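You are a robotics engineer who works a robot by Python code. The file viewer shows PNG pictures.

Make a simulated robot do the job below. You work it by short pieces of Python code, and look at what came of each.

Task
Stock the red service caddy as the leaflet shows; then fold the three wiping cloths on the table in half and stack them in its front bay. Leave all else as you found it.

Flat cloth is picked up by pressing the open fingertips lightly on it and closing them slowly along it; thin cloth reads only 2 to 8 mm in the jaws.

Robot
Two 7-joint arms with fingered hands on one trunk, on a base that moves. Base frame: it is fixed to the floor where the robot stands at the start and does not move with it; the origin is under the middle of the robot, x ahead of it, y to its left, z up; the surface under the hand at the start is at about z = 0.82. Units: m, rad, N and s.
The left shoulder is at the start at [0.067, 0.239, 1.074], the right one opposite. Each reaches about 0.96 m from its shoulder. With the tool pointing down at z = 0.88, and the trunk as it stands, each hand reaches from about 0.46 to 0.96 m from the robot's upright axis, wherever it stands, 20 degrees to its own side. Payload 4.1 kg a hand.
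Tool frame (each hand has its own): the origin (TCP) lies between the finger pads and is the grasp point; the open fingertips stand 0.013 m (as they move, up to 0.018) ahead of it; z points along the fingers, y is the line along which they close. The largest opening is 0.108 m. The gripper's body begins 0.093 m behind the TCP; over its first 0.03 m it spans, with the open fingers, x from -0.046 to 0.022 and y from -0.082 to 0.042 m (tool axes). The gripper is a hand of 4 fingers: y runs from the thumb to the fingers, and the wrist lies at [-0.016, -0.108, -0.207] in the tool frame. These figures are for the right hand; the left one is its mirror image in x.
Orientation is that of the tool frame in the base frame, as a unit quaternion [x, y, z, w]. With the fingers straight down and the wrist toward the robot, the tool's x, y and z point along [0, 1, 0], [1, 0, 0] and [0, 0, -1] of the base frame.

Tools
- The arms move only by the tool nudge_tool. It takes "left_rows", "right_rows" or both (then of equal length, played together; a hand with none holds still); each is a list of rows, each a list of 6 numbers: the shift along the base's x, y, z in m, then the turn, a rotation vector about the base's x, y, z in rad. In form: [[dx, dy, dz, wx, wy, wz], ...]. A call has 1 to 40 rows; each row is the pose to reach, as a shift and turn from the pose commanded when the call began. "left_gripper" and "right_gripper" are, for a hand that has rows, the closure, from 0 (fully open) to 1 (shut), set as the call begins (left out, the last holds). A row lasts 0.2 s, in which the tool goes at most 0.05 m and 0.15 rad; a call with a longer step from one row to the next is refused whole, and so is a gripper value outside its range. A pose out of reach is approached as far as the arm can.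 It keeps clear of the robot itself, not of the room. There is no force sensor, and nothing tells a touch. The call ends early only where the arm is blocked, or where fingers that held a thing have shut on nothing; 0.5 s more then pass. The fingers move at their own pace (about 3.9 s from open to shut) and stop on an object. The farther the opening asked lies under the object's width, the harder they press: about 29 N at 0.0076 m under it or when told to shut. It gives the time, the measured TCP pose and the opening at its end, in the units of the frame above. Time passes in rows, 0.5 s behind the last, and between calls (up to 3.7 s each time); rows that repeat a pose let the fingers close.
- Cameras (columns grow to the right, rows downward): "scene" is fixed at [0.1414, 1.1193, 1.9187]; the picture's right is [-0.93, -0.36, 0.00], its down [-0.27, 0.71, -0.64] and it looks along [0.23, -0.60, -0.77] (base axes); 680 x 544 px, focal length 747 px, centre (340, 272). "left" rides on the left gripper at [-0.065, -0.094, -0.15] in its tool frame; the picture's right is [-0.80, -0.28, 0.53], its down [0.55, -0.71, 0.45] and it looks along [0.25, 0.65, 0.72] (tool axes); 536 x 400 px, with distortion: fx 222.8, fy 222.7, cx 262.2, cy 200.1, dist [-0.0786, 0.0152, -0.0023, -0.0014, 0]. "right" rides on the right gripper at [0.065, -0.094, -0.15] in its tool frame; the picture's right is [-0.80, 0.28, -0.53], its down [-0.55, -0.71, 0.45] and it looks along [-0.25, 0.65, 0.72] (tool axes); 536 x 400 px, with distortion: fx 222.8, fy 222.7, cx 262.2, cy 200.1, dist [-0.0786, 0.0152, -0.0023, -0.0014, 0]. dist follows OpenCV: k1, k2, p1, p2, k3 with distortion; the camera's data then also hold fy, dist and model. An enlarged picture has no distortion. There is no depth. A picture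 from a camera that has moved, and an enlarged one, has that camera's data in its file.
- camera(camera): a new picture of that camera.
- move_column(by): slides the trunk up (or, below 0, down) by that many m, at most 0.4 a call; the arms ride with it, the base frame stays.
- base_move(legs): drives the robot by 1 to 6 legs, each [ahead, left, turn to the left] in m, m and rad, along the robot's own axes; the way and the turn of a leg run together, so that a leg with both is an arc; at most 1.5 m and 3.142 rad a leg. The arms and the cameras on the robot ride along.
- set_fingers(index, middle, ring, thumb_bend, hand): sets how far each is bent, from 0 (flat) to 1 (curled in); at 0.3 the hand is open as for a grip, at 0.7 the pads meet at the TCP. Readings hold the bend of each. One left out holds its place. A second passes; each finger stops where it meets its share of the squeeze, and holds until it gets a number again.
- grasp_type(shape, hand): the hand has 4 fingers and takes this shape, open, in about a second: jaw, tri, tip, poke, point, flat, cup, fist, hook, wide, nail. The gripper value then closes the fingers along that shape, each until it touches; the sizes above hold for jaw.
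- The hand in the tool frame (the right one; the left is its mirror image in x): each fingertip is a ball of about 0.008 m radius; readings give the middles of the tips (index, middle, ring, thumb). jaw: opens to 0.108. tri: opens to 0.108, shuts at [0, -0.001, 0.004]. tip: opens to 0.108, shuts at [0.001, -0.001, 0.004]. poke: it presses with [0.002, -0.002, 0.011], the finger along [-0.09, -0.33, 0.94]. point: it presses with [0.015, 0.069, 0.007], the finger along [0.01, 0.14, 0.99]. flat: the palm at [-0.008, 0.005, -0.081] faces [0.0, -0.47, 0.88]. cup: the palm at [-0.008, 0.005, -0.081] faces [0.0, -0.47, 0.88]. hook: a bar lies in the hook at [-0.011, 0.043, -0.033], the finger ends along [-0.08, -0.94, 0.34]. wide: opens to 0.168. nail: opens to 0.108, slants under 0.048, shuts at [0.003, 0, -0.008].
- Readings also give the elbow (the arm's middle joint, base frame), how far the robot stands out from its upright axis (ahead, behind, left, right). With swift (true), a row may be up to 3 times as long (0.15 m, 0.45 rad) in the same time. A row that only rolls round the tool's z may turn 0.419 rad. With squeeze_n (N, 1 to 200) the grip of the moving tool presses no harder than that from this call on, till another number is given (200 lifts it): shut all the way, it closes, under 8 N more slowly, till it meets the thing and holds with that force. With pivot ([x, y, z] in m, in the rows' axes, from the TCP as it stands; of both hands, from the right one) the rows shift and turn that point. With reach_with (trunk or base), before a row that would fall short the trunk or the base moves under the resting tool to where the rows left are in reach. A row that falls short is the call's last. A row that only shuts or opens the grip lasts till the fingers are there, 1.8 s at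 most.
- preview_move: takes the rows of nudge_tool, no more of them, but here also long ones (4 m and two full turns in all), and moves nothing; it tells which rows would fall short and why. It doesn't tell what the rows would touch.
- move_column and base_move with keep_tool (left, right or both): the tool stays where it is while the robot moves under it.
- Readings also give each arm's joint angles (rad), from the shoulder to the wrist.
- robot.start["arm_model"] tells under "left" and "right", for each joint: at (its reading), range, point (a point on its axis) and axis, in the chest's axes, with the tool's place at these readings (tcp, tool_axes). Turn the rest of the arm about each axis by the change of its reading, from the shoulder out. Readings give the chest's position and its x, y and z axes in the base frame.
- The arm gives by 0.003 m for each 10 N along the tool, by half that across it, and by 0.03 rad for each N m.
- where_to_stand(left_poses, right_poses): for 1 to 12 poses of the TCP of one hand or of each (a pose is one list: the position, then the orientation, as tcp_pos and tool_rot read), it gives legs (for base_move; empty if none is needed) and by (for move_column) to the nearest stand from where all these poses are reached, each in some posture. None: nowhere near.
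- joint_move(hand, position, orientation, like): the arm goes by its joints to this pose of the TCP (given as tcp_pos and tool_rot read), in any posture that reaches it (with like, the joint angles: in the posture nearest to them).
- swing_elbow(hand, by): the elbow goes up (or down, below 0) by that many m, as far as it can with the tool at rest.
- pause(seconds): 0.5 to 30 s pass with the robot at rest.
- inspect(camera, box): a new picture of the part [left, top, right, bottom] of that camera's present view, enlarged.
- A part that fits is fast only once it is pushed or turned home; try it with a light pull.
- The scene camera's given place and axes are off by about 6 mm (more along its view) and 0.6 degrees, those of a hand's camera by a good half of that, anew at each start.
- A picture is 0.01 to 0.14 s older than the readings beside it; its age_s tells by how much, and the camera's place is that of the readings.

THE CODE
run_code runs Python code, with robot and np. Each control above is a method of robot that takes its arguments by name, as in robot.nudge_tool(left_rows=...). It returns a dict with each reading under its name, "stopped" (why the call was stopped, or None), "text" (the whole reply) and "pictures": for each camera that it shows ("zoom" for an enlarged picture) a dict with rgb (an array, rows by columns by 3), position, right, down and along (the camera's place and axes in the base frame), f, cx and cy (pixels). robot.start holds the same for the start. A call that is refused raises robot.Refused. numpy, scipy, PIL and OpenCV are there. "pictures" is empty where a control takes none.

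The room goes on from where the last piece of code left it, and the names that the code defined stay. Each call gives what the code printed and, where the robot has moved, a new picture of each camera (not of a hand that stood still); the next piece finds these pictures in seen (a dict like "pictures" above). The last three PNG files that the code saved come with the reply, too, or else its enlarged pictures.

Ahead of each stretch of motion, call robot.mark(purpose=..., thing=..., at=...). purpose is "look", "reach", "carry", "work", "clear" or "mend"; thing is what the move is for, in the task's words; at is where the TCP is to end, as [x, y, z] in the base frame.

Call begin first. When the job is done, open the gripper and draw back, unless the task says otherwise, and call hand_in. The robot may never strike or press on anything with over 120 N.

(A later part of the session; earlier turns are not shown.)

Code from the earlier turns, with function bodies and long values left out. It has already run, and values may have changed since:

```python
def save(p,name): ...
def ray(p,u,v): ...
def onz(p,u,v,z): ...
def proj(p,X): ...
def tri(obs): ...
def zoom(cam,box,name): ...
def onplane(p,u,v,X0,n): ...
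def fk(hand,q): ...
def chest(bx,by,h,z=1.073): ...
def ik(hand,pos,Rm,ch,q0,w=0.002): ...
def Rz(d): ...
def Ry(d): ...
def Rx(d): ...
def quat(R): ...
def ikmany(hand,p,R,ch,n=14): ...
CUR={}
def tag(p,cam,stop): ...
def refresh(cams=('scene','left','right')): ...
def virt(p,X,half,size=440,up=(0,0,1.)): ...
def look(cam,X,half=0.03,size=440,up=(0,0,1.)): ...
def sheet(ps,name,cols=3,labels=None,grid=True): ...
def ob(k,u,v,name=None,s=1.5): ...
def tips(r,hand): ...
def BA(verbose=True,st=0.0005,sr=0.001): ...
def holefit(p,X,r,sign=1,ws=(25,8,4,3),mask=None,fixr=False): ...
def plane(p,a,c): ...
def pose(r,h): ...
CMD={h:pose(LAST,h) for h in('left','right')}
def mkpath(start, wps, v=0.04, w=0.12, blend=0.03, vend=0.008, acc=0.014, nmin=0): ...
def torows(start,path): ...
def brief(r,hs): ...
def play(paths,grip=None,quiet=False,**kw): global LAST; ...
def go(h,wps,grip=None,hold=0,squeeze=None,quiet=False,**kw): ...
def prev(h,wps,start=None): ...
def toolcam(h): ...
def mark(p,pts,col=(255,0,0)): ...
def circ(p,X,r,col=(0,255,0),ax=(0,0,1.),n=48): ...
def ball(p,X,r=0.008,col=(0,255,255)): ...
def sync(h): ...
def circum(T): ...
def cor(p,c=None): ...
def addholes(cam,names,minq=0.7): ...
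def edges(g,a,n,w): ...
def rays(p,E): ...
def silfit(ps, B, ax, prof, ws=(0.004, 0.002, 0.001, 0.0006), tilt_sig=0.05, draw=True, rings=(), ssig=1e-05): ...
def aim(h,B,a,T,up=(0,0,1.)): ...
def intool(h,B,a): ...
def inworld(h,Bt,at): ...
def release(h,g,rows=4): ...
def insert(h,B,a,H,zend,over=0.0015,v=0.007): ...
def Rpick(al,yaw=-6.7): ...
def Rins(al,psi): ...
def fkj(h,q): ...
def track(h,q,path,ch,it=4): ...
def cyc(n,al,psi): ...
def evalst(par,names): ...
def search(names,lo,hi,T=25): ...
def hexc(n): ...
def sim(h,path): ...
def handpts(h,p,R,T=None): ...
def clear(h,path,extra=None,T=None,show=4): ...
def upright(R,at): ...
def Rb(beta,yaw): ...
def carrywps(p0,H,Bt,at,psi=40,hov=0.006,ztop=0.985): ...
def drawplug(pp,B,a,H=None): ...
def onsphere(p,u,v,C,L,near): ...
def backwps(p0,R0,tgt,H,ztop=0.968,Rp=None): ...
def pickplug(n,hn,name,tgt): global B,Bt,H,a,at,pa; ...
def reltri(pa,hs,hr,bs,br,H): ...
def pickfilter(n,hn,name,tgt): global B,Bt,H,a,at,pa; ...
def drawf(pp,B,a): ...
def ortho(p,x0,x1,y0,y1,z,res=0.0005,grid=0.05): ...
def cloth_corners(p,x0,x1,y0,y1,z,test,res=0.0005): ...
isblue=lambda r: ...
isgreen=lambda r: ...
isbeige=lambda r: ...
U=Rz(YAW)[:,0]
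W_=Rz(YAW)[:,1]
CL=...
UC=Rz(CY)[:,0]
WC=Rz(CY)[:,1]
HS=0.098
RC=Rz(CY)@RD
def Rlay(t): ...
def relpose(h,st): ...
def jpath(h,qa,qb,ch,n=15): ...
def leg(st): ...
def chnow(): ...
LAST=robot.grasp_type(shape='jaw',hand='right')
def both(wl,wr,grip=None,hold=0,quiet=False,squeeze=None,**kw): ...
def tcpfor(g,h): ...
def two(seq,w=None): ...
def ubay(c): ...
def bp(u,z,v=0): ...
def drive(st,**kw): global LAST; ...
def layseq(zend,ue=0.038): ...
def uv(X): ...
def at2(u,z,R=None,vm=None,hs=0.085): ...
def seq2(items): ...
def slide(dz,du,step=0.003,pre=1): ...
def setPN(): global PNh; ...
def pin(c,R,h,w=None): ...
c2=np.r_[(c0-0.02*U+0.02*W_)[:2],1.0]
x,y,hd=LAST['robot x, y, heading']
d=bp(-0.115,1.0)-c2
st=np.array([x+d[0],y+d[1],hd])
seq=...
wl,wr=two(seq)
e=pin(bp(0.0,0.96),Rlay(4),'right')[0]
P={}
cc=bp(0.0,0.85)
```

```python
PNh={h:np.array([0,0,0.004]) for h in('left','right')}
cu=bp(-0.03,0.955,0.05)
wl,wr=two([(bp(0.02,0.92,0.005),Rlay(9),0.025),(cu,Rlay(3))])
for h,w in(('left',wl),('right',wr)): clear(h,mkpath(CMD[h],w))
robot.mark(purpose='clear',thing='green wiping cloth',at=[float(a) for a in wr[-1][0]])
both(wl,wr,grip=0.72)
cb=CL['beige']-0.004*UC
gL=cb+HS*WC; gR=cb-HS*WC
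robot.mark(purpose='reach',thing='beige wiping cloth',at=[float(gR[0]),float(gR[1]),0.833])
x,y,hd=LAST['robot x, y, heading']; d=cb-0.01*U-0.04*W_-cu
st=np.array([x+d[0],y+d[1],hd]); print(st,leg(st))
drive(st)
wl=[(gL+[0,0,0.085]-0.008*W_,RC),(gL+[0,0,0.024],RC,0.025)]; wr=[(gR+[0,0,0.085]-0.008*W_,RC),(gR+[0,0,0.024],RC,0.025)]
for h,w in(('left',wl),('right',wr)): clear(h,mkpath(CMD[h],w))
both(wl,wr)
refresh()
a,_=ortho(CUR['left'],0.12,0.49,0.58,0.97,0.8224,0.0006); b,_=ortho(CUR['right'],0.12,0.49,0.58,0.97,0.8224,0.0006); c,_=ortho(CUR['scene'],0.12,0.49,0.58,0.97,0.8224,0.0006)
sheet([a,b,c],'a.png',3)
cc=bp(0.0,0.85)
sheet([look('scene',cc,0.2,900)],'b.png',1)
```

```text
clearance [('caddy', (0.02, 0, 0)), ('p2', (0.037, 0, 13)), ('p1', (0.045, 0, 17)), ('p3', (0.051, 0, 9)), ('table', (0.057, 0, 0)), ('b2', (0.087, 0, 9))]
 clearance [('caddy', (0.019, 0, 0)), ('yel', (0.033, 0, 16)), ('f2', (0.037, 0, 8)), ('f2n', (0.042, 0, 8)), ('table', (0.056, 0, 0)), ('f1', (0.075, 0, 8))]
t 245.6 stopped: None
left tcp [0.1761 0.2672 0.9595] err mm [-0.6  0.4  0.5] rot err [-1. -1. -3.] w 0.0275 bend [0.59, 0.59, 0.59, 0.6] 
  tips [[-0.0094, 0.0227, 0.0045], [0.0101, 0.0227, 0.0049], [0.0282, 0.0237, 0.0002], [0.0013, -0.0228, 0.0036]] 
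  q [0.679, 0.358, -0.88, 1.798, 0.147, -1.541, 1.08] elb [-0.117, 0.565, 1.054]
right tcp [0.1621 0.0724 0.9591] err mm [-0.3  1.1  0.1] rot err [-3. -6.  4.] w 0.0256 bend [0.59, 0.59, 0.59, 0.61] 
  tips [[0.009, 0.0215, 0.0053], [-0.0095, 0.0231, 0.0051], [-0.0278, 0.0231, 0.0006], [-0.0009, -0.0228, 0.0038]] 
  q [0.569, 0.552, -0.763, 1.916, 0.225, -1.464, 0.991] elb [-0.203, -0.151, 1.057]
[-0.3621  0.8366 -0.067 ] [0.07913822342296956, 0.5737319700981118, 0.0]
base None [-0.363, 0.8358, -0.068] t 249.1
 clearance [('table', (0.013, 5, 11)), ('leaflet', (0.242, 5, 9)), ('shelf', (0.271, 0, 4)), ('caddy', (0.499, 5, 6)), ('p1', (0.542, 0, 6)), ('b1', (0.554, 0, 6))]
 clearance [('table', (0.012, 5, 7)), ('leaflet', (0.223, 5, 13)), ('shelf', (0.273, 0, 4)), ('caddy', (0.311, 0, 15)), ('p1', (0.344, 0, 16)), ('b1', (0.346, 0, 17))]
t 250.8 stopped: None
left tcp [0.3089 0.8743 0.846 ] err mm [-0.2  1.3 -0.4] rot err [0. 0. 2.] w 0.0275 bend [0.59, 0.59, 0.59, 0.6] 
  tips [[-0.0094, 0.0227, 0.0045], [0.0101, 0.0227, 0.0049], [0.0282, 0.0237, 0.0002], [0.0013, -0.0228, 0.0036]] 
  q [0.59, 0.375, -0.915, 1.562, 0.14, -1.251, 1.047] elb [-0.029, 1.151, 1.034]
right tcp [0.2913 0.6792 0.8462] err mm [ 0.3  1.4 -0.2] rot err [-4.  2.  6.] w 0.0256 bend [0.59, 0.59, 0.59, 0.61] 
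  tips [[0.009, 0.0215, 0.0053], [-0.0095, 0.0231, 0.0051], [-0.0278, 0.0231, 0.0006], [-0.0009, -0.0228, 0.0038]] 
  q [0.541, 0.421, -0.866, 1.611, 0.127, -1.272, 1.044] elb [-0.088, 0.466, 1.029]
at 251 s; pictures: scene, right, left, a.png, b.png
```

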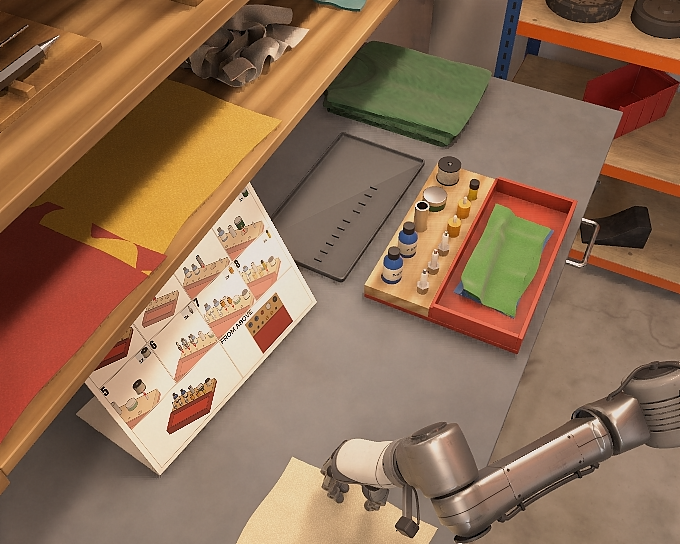

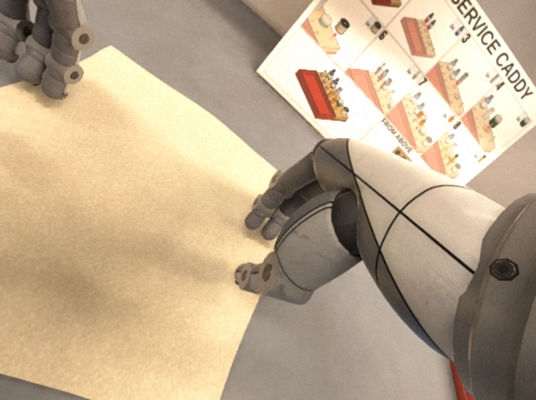

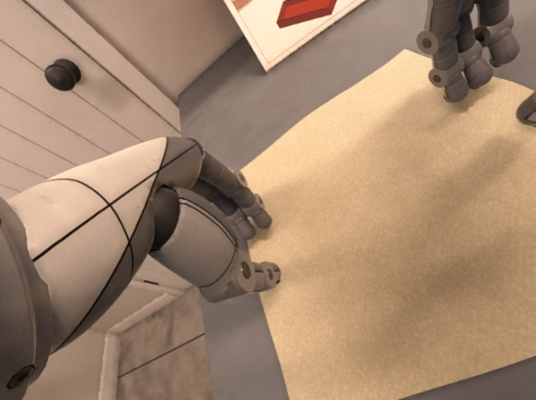

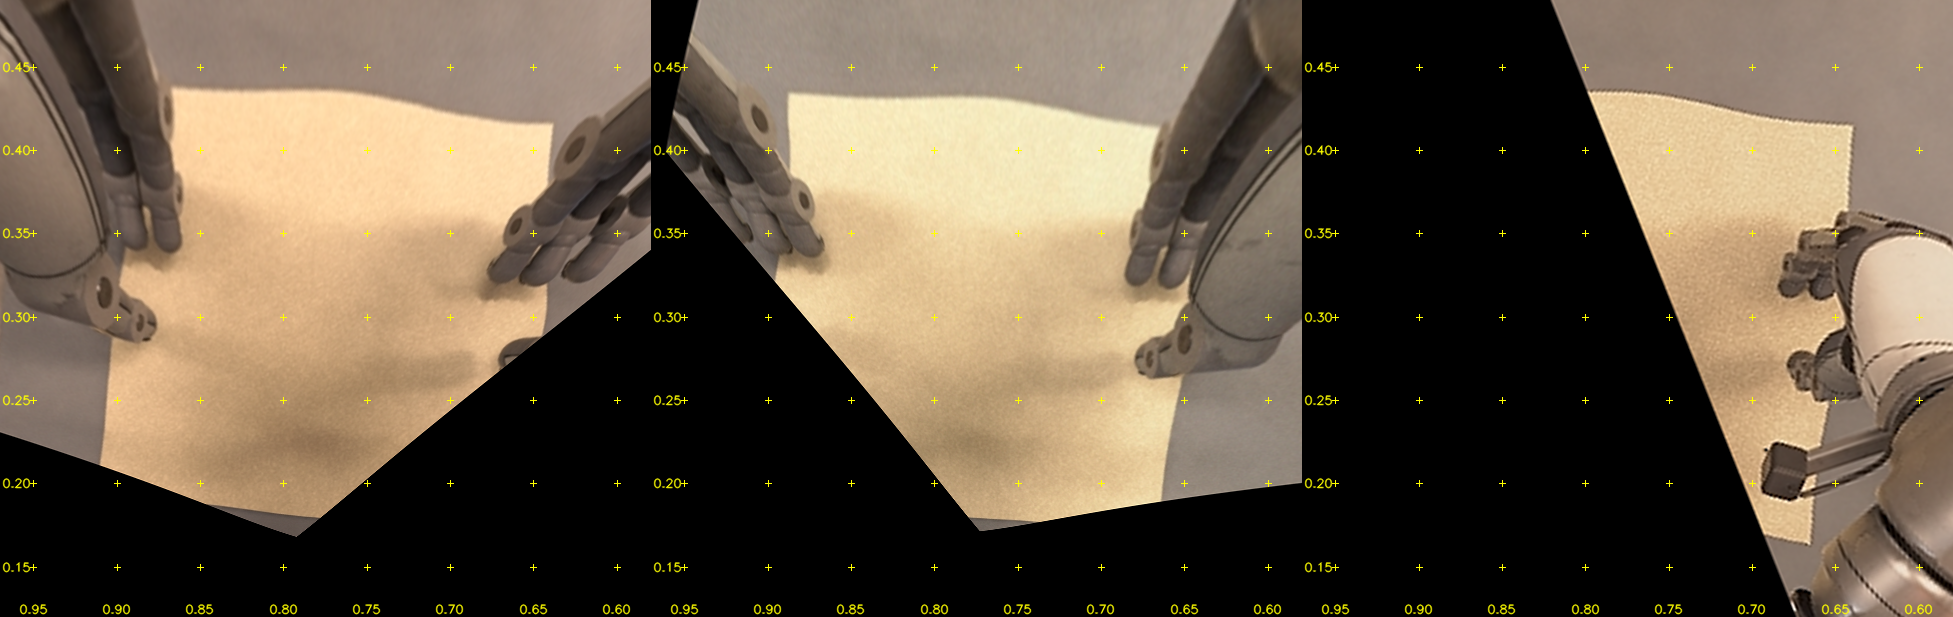

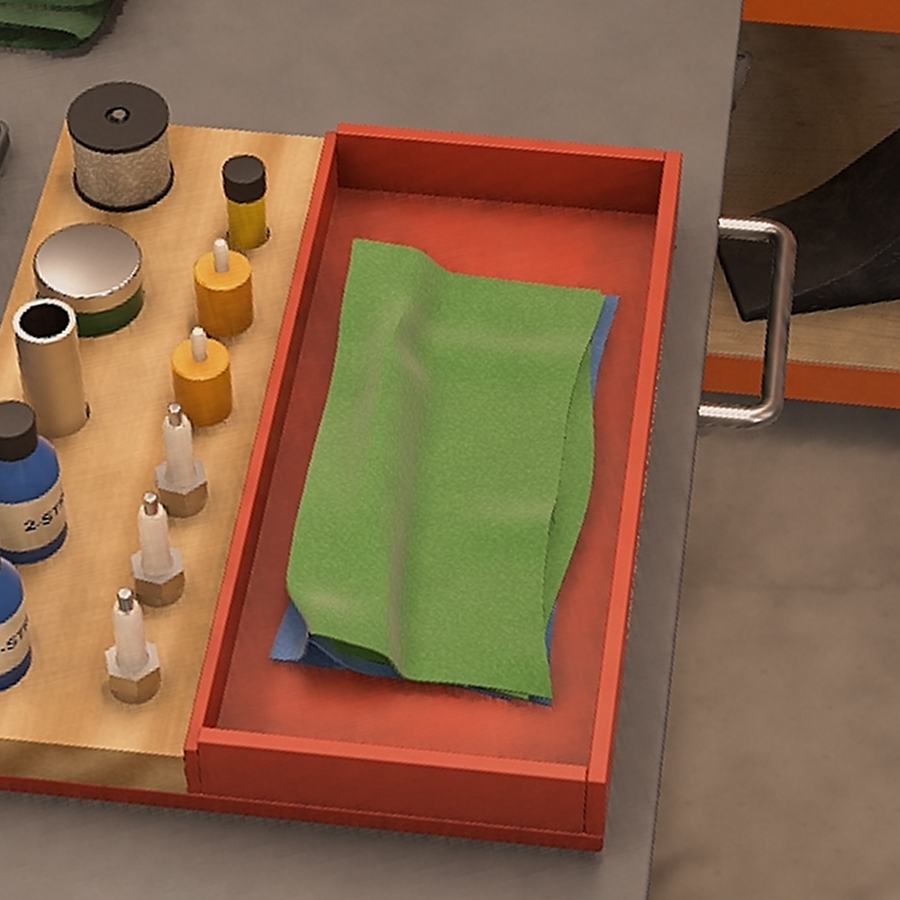

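```python
CMD['left']=toolcam('left'); CMD['right']=toolcam('right')
gL=gL-0.001*UC; gR=gR-0.003*UC
both([(gL+[0,0,0.016],RC,0.007),(gL+[0,0,0.0088],RC,0.005)],[(gR+[0,0,0.016],RC,0.007),(gR+[0,0,0.0088],RC,0.005)])
robot.mark(purpose='work',thing='beige wiping cloth (pinch its middle line to fold it in half)',at=[float(gR[0]),float(gR[1]),0.833])
play({'left':[CMD['left']]*6,'right':[CMD['right']]*6},{'left':1.0,'right':1.0},squeeze_n=25)
refresh()
sheet([look('left',gL+[0,0,0.012],0.05,500),look('right',gR+[0,0,0.012],0.05,500),look('left',gR+[0,0,0.012],0.05,500),look('right',gL+[0,0,0.012],0.05,500)],'a.png',2)
```

```text
t 251.9 stopped: None
left tcp [0.3086 0.8725 0.8335] err mm [ 0.5 -0.5  2.3] rot err [-0. -3.  2.] w 0.0282 bend [0.59, 0.59, 0.59, 0.6] 
  tips [[-0.0094, 0.0227, 0.0045], [0.0101, 0.0227, 0.0049], [0.0282, 0.0237, 0.0002], [0.0011, -0.0238, 0.0029]] 
  q [0.583, 0.363, -0.923, 1.525, 0.124, -1.218, 1.052] elb [-0.032, 1.146, 1.03]
right tcp [0.2875 0.6783 0.8334] err mm [-0.5  0.2  2.2] rot err [ 3.  3. -4.] w 0.0261 bend [0.59, 0.59, 0.59, 0.61] 
  tips [[0.0096, 0.023, 0.0049], [-0.01, 0.0234, 0.0042], [-0.0278, 0.0231, 0.0006], [-0.0009, -0.0228, 0.0038]] 
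  q [0.522, 0.414, -0.867, 1.59, 0.115, -1.243, 1.052] elb [-0.094, 0.468, 1.024]
t 255.2 stopped: None
left tcp [0.3087 0.871  0.8341] err mm [ 0.6 -2.   2.9] rot err [-3. -3.  1.] w 0.0 bend [0.65, 0.73, 0.72, 0.7] 
  tips [[-0.0121, 0.0103, 0.0043], [0.0101, -0.0032, 0.0008], [0.0275, -0.0001, 0.0002], [-0.0028, 0.0011, 0.002]] 
  q [0.583, 0.361, -0.923, 1.525, 0.122, -1.216, 1.054] elb [-0.032, 1.146, 1.03]
right tcp [0.2873 0.6791 0.8336] err mm [-0.7  1.   2.4] rot err [ 7.  1. -2.] w 0.0 bend [0.7, 0.71, 0.72, 0.7] 
  tips [[0.0093, 0.0027, 0.0054], [-0.0087, 0.005, 0.0043], [-0.0278, 0.0, -0.0006], [0.0013, -0.0074, 0.0043]] 
  q [0.522, 0.414, -0.866, 1.59, 0.113, -1.241, 1.054] elb [-0.095, 0.468, 1.024]
at 255 s; pictures: scene, right, left, a.png
```

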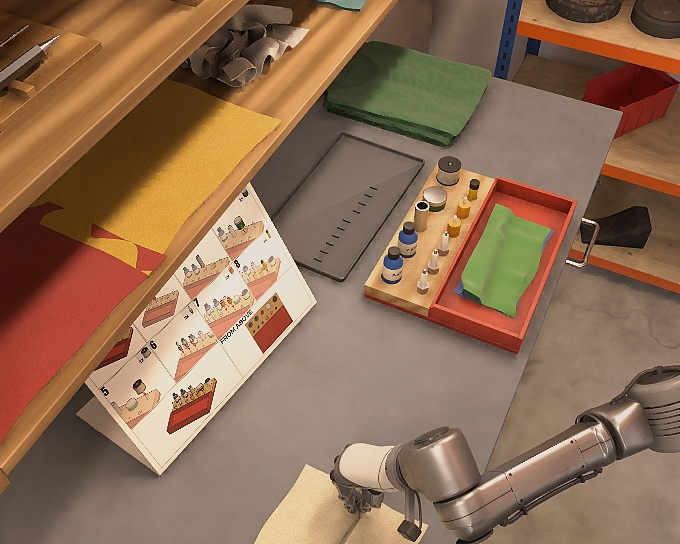

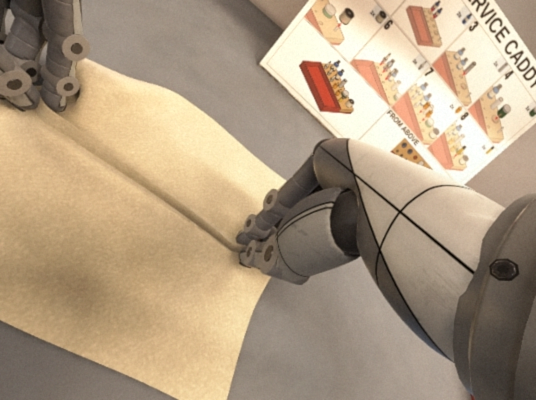

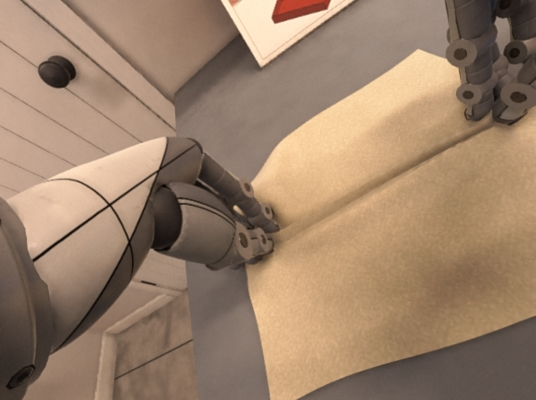

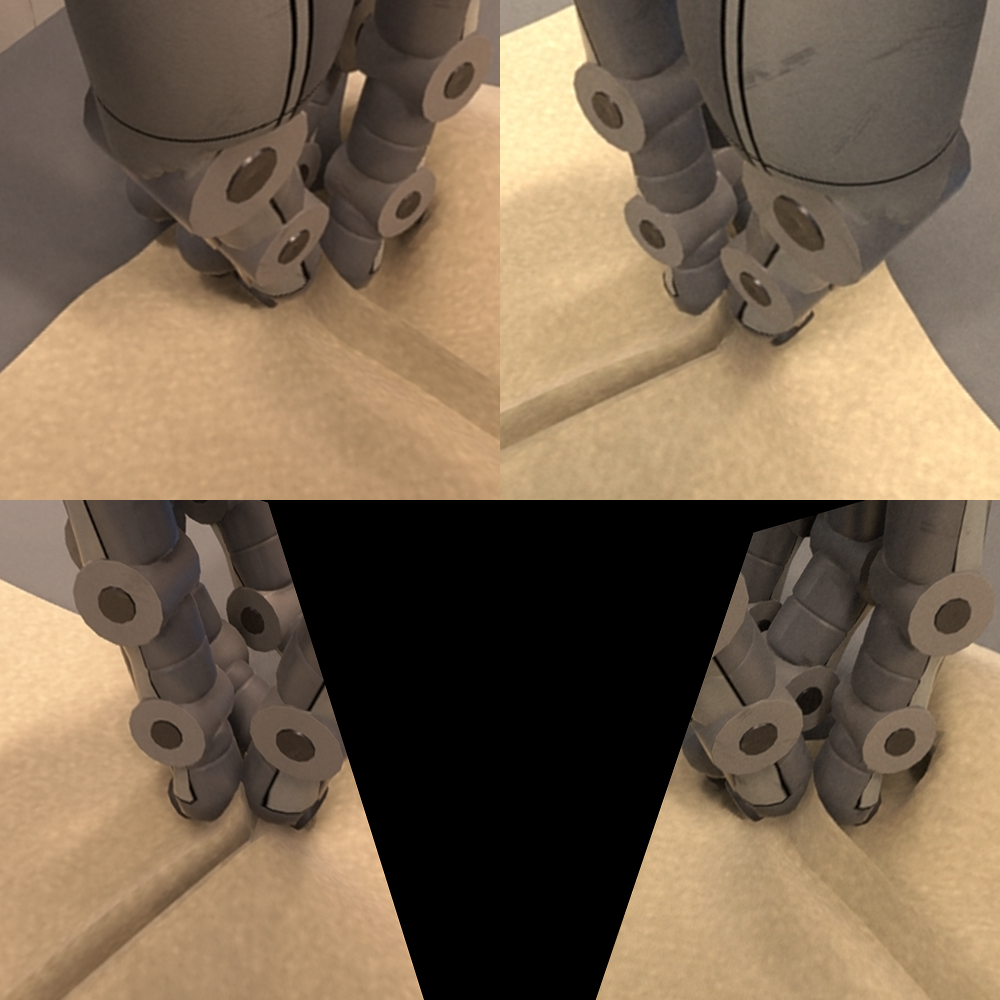

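```python
setPN(); PNh['left']=np.array([0,0.004,0.004])
c0=np.mean([CMD[h][0]+CMD[h][1]@PNh[h] for h in('left','right')],0); print(c0)
robot.mark(purpose='work',thing='beige wiping cloth (lift by its middle line so that it folds in half)',at=[0.24,0.66,1.0])
both(*two([(c0+[0,0,0.04],RC,0.007)],WC))
refresh()
pl,pr=CMD['left'][0],CMD['right'][0]
sheet([look('left',pl,0.05,500),look('right',pr,0.05,500),look('left',pr,0.05,500),look('right',pl,0.05,500)],'a.png',2)
```

```text
{'left': array([0.    , 0.0023, 0.004 ]), 'right': array([ 0.    , -0.0018,  0.004 ])}
[0.2991 0.7755 0.8272]
t 256.9 stopped: None
left tcp [0.3044 0.8723 0.8707] err mm [ 0.2 -1.1 -0.5] rot err [-3.  0. -2.] w 0.0 bend [0.65, 0.73, 0.72, 0.7] 
  tips [[-0.0117, 0.0115, 0.0061], [0.0103, -0.0038, 0.0011], [0.0275, -0.0001, 0.0002], [-0.0027, 0.0027, 0.0027]] 
  q [0.595, 0.384, -0.89, 1.632, 0.157, -1.318, 1.031] elb [-0.027, 1.153, 1.036]
right tcp [0.2912 0.6793 0.8707] err mm [-0.6  1.6 -0.5] rot err [ 7.  4. -4.] w 0.0 bend [0.7, 0.71, 0.72, 0.7] 
  tips [[0.0093, 0.0027, 0.0054], [-0.0087, 0.005, 0.0043], [-0.0278, 0.0, -0.0006], [0.0013, -0.0074, 0.0043]] 
  q [0.55, 0.426, -0.834, 1.669, 0.152, -1.332, 1.03] elb [-0.085, 0.464, 1.032]
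at 257 s; pictures: scene, right, left, a.png
```

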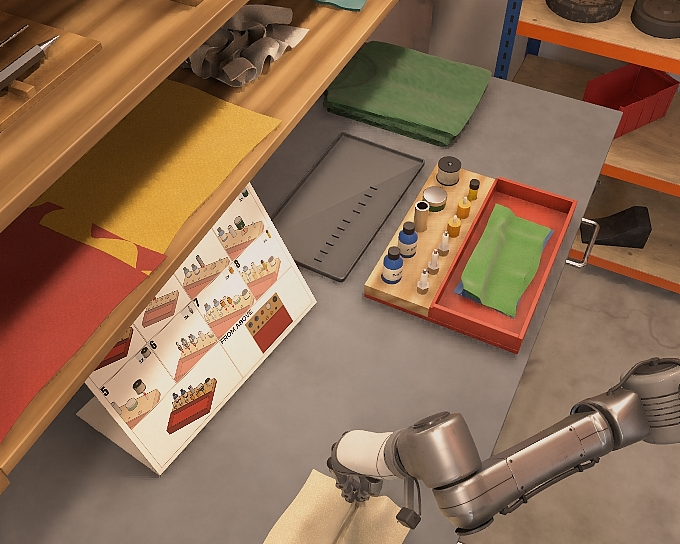

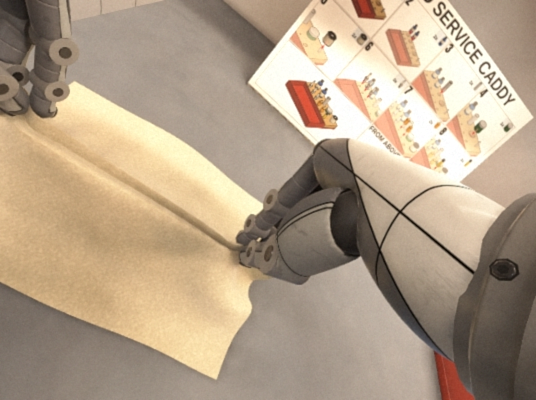

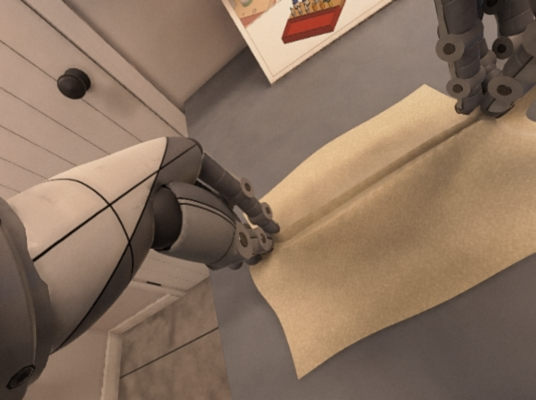

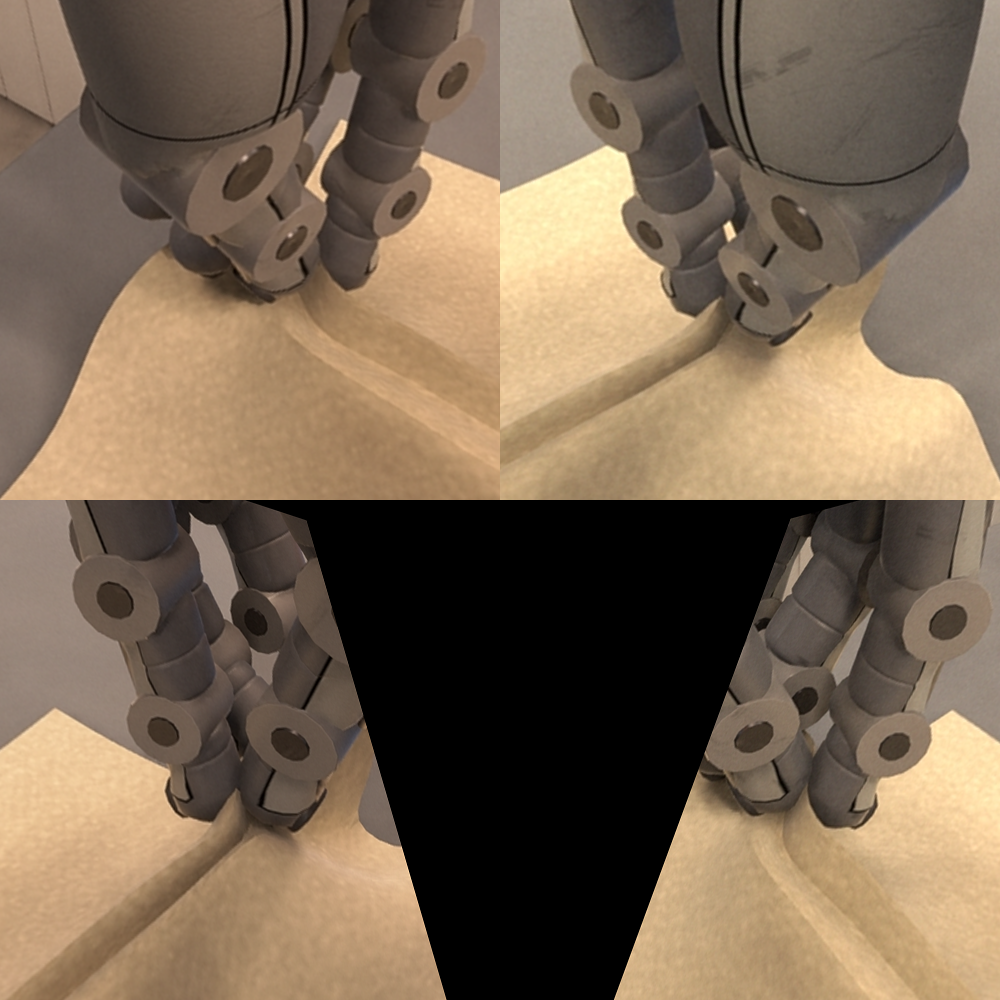

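```python
c1=np.r_[c0[:2],0.955]; c2=np.r_[(c0-0.04*U-0.01*W_)[:2],1.002]
wl=[pin(c1,RC,'left',WC)+(0.012,),pin(c2,Rlay(10),'left')+(0.015,)]
wr=[pin(c1,RC,'right',WC)+(0.012,),pin(c2,Rlay(10),'right')+(0.015,)]
both(wl,wr)
refresh()
sheet([look('left',c2-[0,0,0.05],0.14,700),look('right',c2-[0,0,0.05],0.14,700)],'a.png',2)
```

```text
t 259.8 stopped: None
left tcp [0.2611 0.8646 1.0053] err mm [ 0.  -1.9  0.1] rot err [-3.  6. -2.] w 0.0 bend [0.64, 0.73, 0.72, 0.7] 
  tips [[-0.0117, 0.0115, 0.0061], [0.0103, -0.0038, 0.0011], [0.0275, -0.0001, 0.0002], [-0.0027, 0.0027, 0.0027]] 
  q [0.623, 0.431, -0.878, 2.028, 0.051, -1.62, 1.098] elb [-0.017, 1.168, 1.049]
right tcp [0.252  0.6708 1.006 ] err mm [-0.4  0.2 -0.2] rot err [ 8. -0. -4.] w 0.0 bend [0.7, 0.71, 0.72, 0.7] 
  tips [[0.0093, 0.0027, 0.0054], [-0.0087, 0.005, 0.0043], [-0.0278, 0.0, -0.0006], [0.0013, -0.0074, 0.0043]] 
  q [0.552, 0.534, -0.791, 2.086, 0.086, -1.571, 1.056] elb [-0.088, 0.426, 1.05]
at 260 s; pictures: scene, right, left, a.png
```

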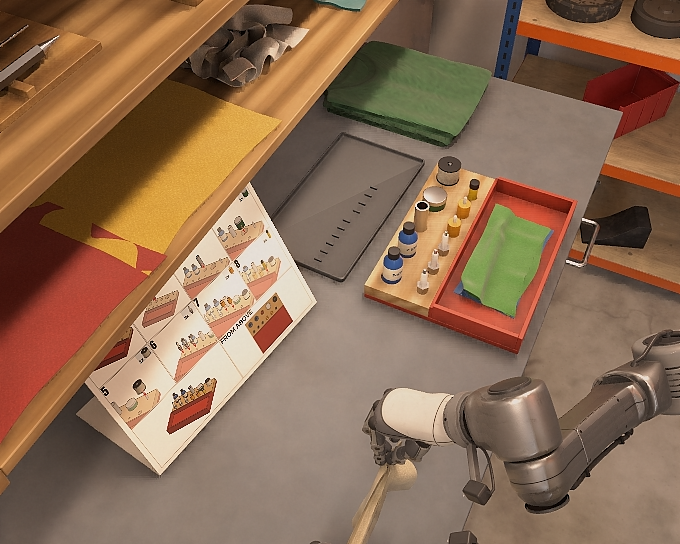

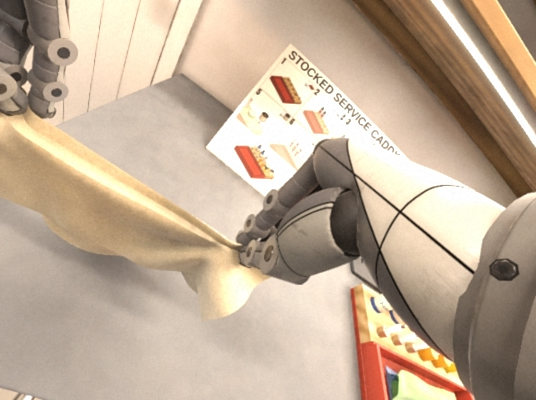

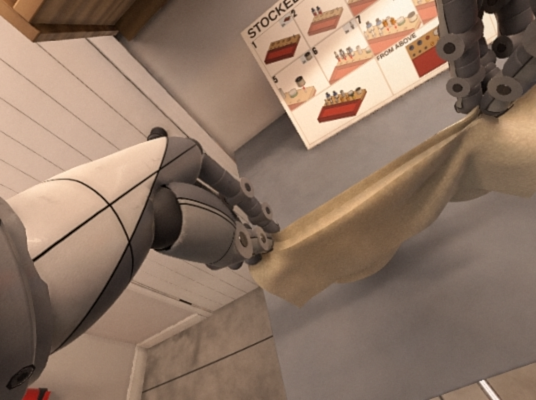

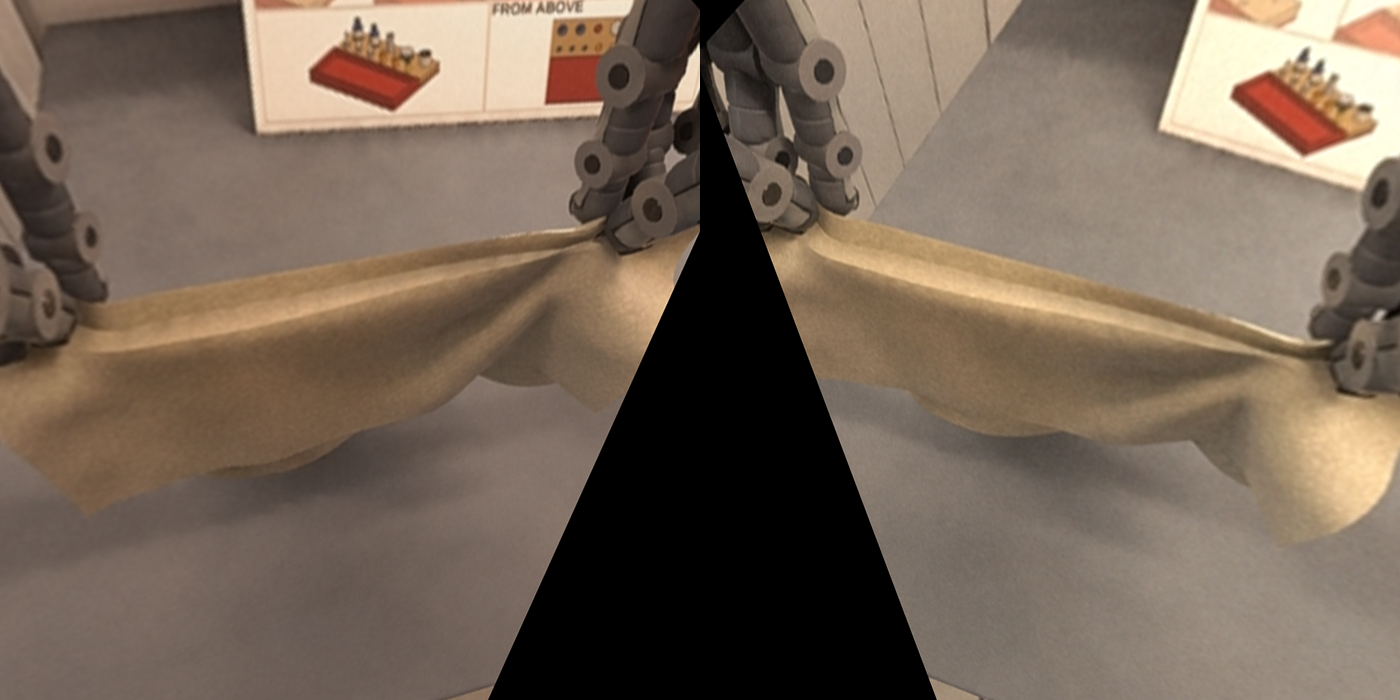

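```python
x,y,hd=LAST['robot x, y, heading']
d=bp(-0.118,1.0)-c2
st=np.array([x+d[0],y+d[1],hd]); print(st,leg(st))
e=pin(bp(0.046,0.868),Rlay(12),'right')[0]
robot.mark(purpose='carry',thing='beige wiping cloth (into the front bay, on the green one)',at=[float(a) for a in e])
drive(st)
for h in('left','right'): print(h,uv(CMD[h][0]+CMD[h][1]@PNh[h]))
cc=bp(-0.115,0.93)
sheet([look('scene',cc,0.15,640),look('left',cc,0.15,640),look('right',cc,0.15,640)],'a.png',3)
```

```text
[-0.5432  0.1929 -0.068 ] [-0.13610070689222928, -0.6535238193543433, 0.0]
base None [-0.5356, 0.182, -0.046] t 265.1
left [-0.1114  0.0925  1.0018]
right [-0.1091 -0.1006  1.0016]
at 266 s; pictures: scene, right, left, a.png
```

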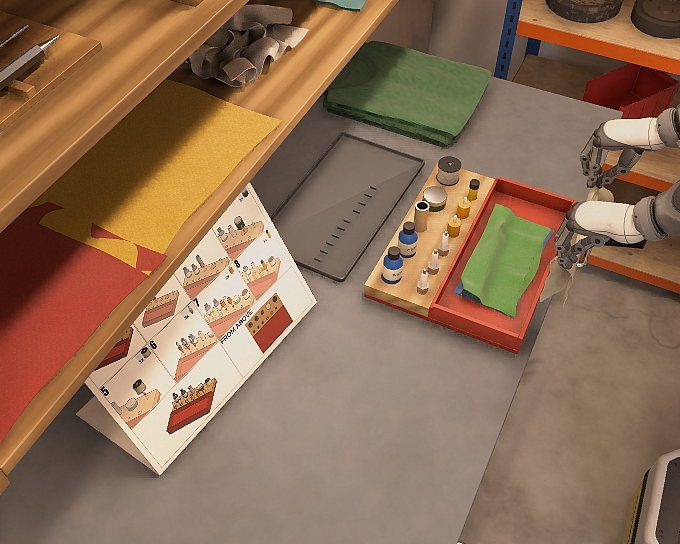

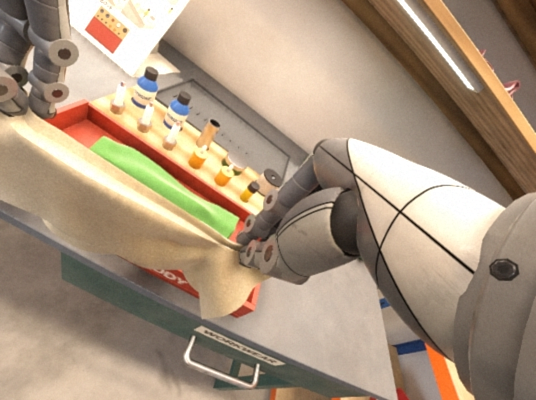

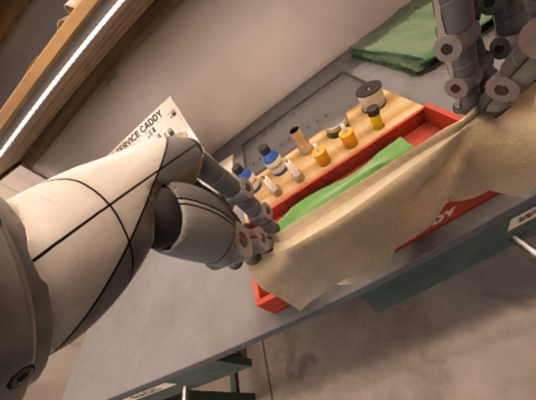

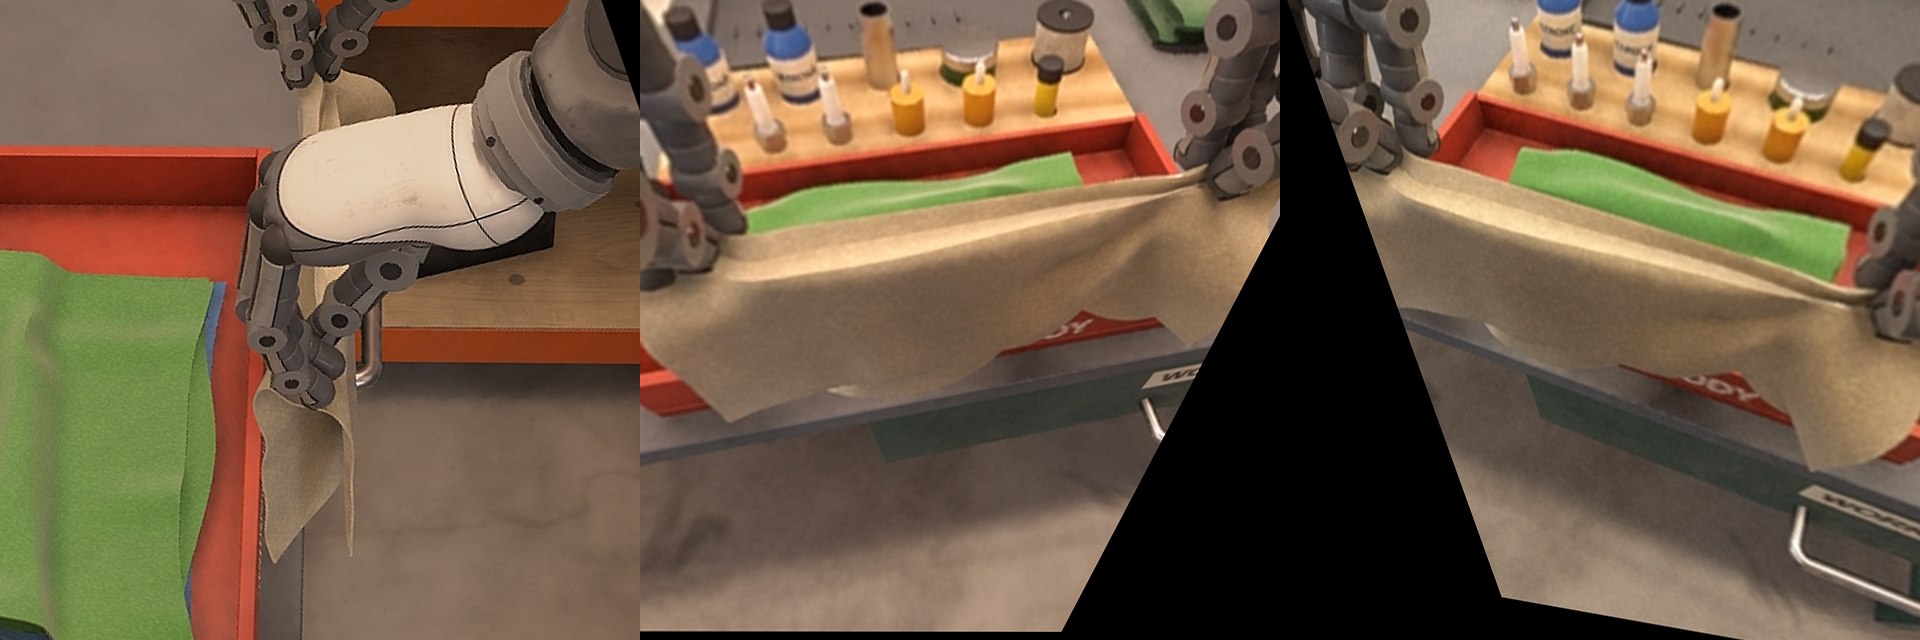

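```python
seq=[(bp(-0.126,0.957),Rlay(10),0.018),(bp(-0.06,0.926),Rlay(10),0.016),(bp(0.005,0.900),Rlay(10),0.013),(bp(0.042,0.874),Rlay(11),0.009)]
wl,wr=two(seq)
x,y,hd=LAST['robot x, y, heading']; ch=chest(x,y,hd,LAST['chest position'][2])
for h,w in(('left',wl),('right',wr)):
    p=mkpath(CMD[h],w); clear(h,p); Q,E,PP=track(h,LAST[h+'_joint angles'],p,ch); print(E.max(),Q[-1].round(2)); assert E.max()<0.003
both(wl,wr)
refresh()
cc=bp(-0.01,0.85)
sheet([look('scene',cc,0.17,640),look('left',cc,0.13,640),look('right',cc,0.13,640)],'a.png',3)
```

```text
clearance [('caddy', (0.007, 17, 7)), ('p2', (0.032, 17, 9)), ('p3', (0.042, 17, 9)), ('table', (0.044, 17, 7)), ('p1', (0.049, 17, 17)), ('b2', (0.083, 17, 9))]
1.799297106879327e-11 [ 0.76  0.3  -0.93  1.23  0.06 -0.98  1.1 ]
 clearance [('caddy', (0.006, 17, 0)), ('yel', (0.032, 17, 13)), ('f2', (0.04, 17, 8)), ('f2n', (0.043, 17, 9)), ('table', (0.043, 17, 0)), ('f1', (0.077, 17, 9))]
1.1437279265294656e-11 [ 0.69  0.39 -0.86  1.3   0.06 -0.99  1.06]
t 270.9 stopped: None
left tcp [0.24   0.211  0.8765] err mm [-0.4 -1.  -0.7] rot err [ 1.  6. -5.] w 0.0 bend [0.64, 0.73, 0.72, 0.7] 
  tips [[-0.0117, 0.0115, 0.0061], [0.0103, -0.0038, 0.0011], [0.0275, -0.0001, 0.0002], [-0.0027, 0.0027, 0.0027]] 
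  q [0.744, 0.314, -0.92, 1.269, 0.056, -1.009, 1.091] elb [-0.163, 0.461, 1.065]
right tcp [0.2319 0.0171 0.8784] err mm [0.2 1.  0.1] rot err [ 6.  3. -1.] w 0.0 bend [0.7, 0.71, 0.72, 0.7] 
  tips [[0.0093, 0.0027, 0.0054], [-0.0087, 0.005, 0.0043], [-0.0278, 0.0, -0.0006], [0.0013, -0.0074, 0.0043]] 
  q [0.689, 0.387, -0.853, 1.328, 0.061, -1.016, 1.068] elb [-0.207, -0.166, 1.06]
at 271 s; pictures: scene, right, left, a.png
```

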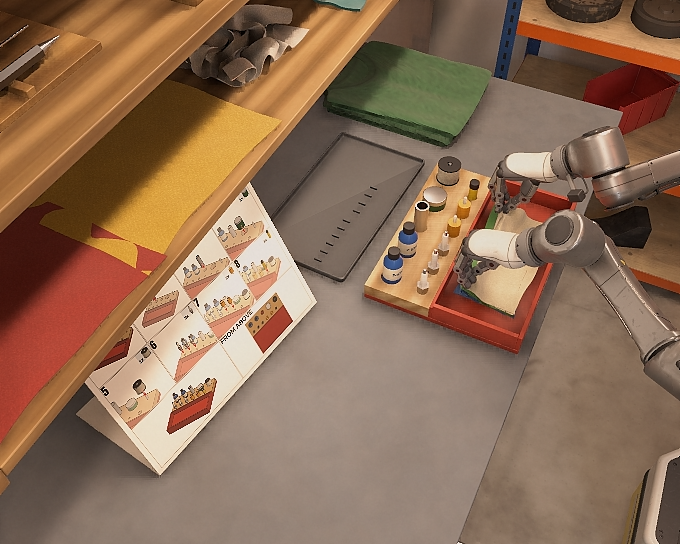

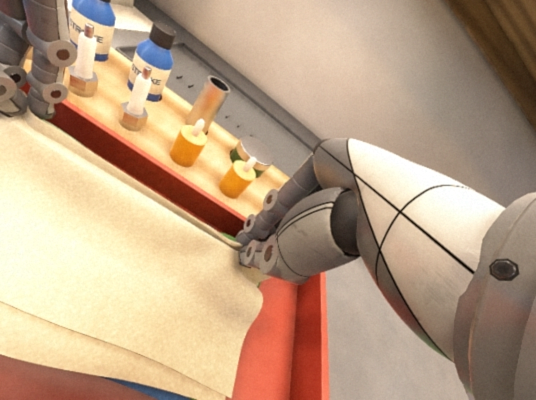

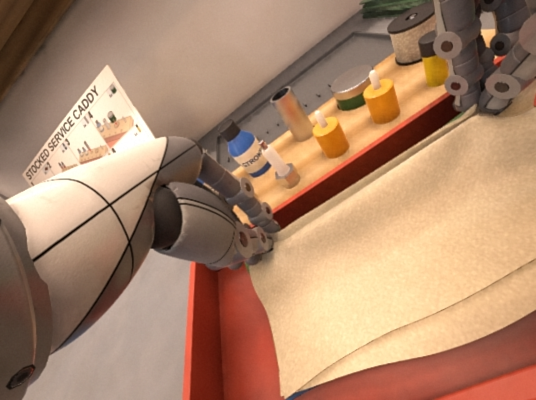

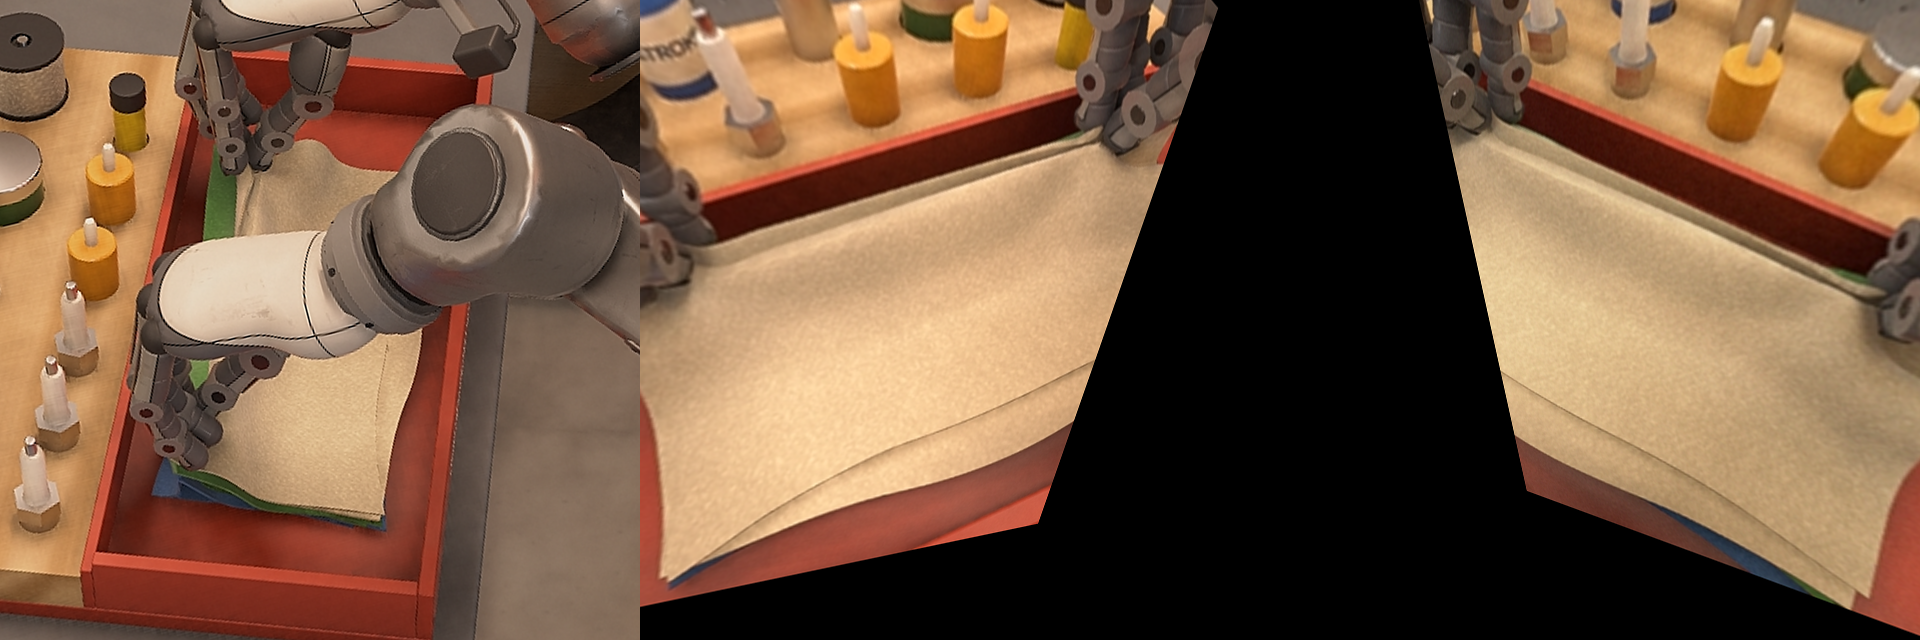

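```python
both(*two([(bp(0.046,0.862),Rlay(12),0.006)]))
e=pin(bp(-0.15,1.02),Rlay(4),'right')[0]
robot.mark(purpose='clear',thing='beige wiping cloth',at=[float(a) for a in e])
P={}
for h in('left','right'):
    p,R=CMD[h]
    P[h]=[(p-U*du+[0,0,dz],R) for du,dz in[(0.0005,0),(0.002,0),(0.004,0.0005),(0.006,0.001),(0.007,0.002),(0.008,0.005),(0.009,0.011),(0.010,0.021)]]
play(P,{'left':0.80,'right':0.80})
refresh()
cc=bp(0.0,0.85)
sheet([look('scene',cc,0.17,640),look('left',cc,0.13,640),look('right',cc,0.13,640)],'a.png',3)
```

```text
t 272.1 stopped: None
left tcp [0.2444 0.2099 0.8655] err mm [ 0.1 -1.8  0.4] rot err [-1. -0. -2.] w 0.0 bend [0.65, 0.73, 0.72, 0.7] 
  tips [[-0.0117, 0.0115, 0.0061], [0.0103, -0.0038, 0.0011], [0.0275, -0.0001, 0.0002], [-0.0027, 0.0027, 0.0027]] 
  q [0.735, 0.297, -0.925, 1.218, 0.009, -0.958, 1.117] elb [-0.166, 0.456, 1.061]
right tcp [0.2356 0.0166 0.8666] err mm [-0.   0.8  0.3] rot err [ 2. -1. -2.] w 0.0 bend [0.7, 0.71, 0.72, 0.7] 
  tips [[0.0093, 0.0027, 0.0054], [-0.0087, 0.005, 0.0043], [-0.0278, 0.0, -0.0006], [0.0013, -0.0074, 0.0043]] 
  q [0.681, 0.374, -0.857, 1.281, 0.017, -0.965, 1.087] elb [-0.209, -0.161, 1.056]
t 274.9 stopped: None
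left tcp [0.2341 0.2124 0.8857] err mm [-0.2 -0.  -0.4] rot err [-1. -0.  2.] w 0.0219 bend [0.63, 0.62, 0.62, 0.62] 
  tips [[-0.0081, 0.0179, 0.0046], [0.0094, 0.0176, 0.0045], [0.0272, 0.0196, -0.0005], [0.0008, -0.0189, 0.0033]] 
  q [0.728, 0.33, -0.923, 1.319, 0.024, -1.031, 1.114] elb [-0.167, 0.469, 1.063]
right tcp [0.2253 0.0154 0.8873] err mm [-0.3 -1.2  0. ] rot err [-1. -0. -2.] w 0.0237 bend [0.62, 0.62, 0.62, 0.61] 
  tips [[0.0086, 0.0182, 0.0039], [-0.0106, 0.0191, 0.0042], [-0.0277, 0.0189, -0.0002], [-0.0009, -0.0189, 0.003]] 
  q [0.668, 0.398, -0.841, 1.377, 0.028, -1.037, 1.07] elb [-0.214, -0.172, 1.056]
at 275 s; pictures: scene, right, left, a.png
```

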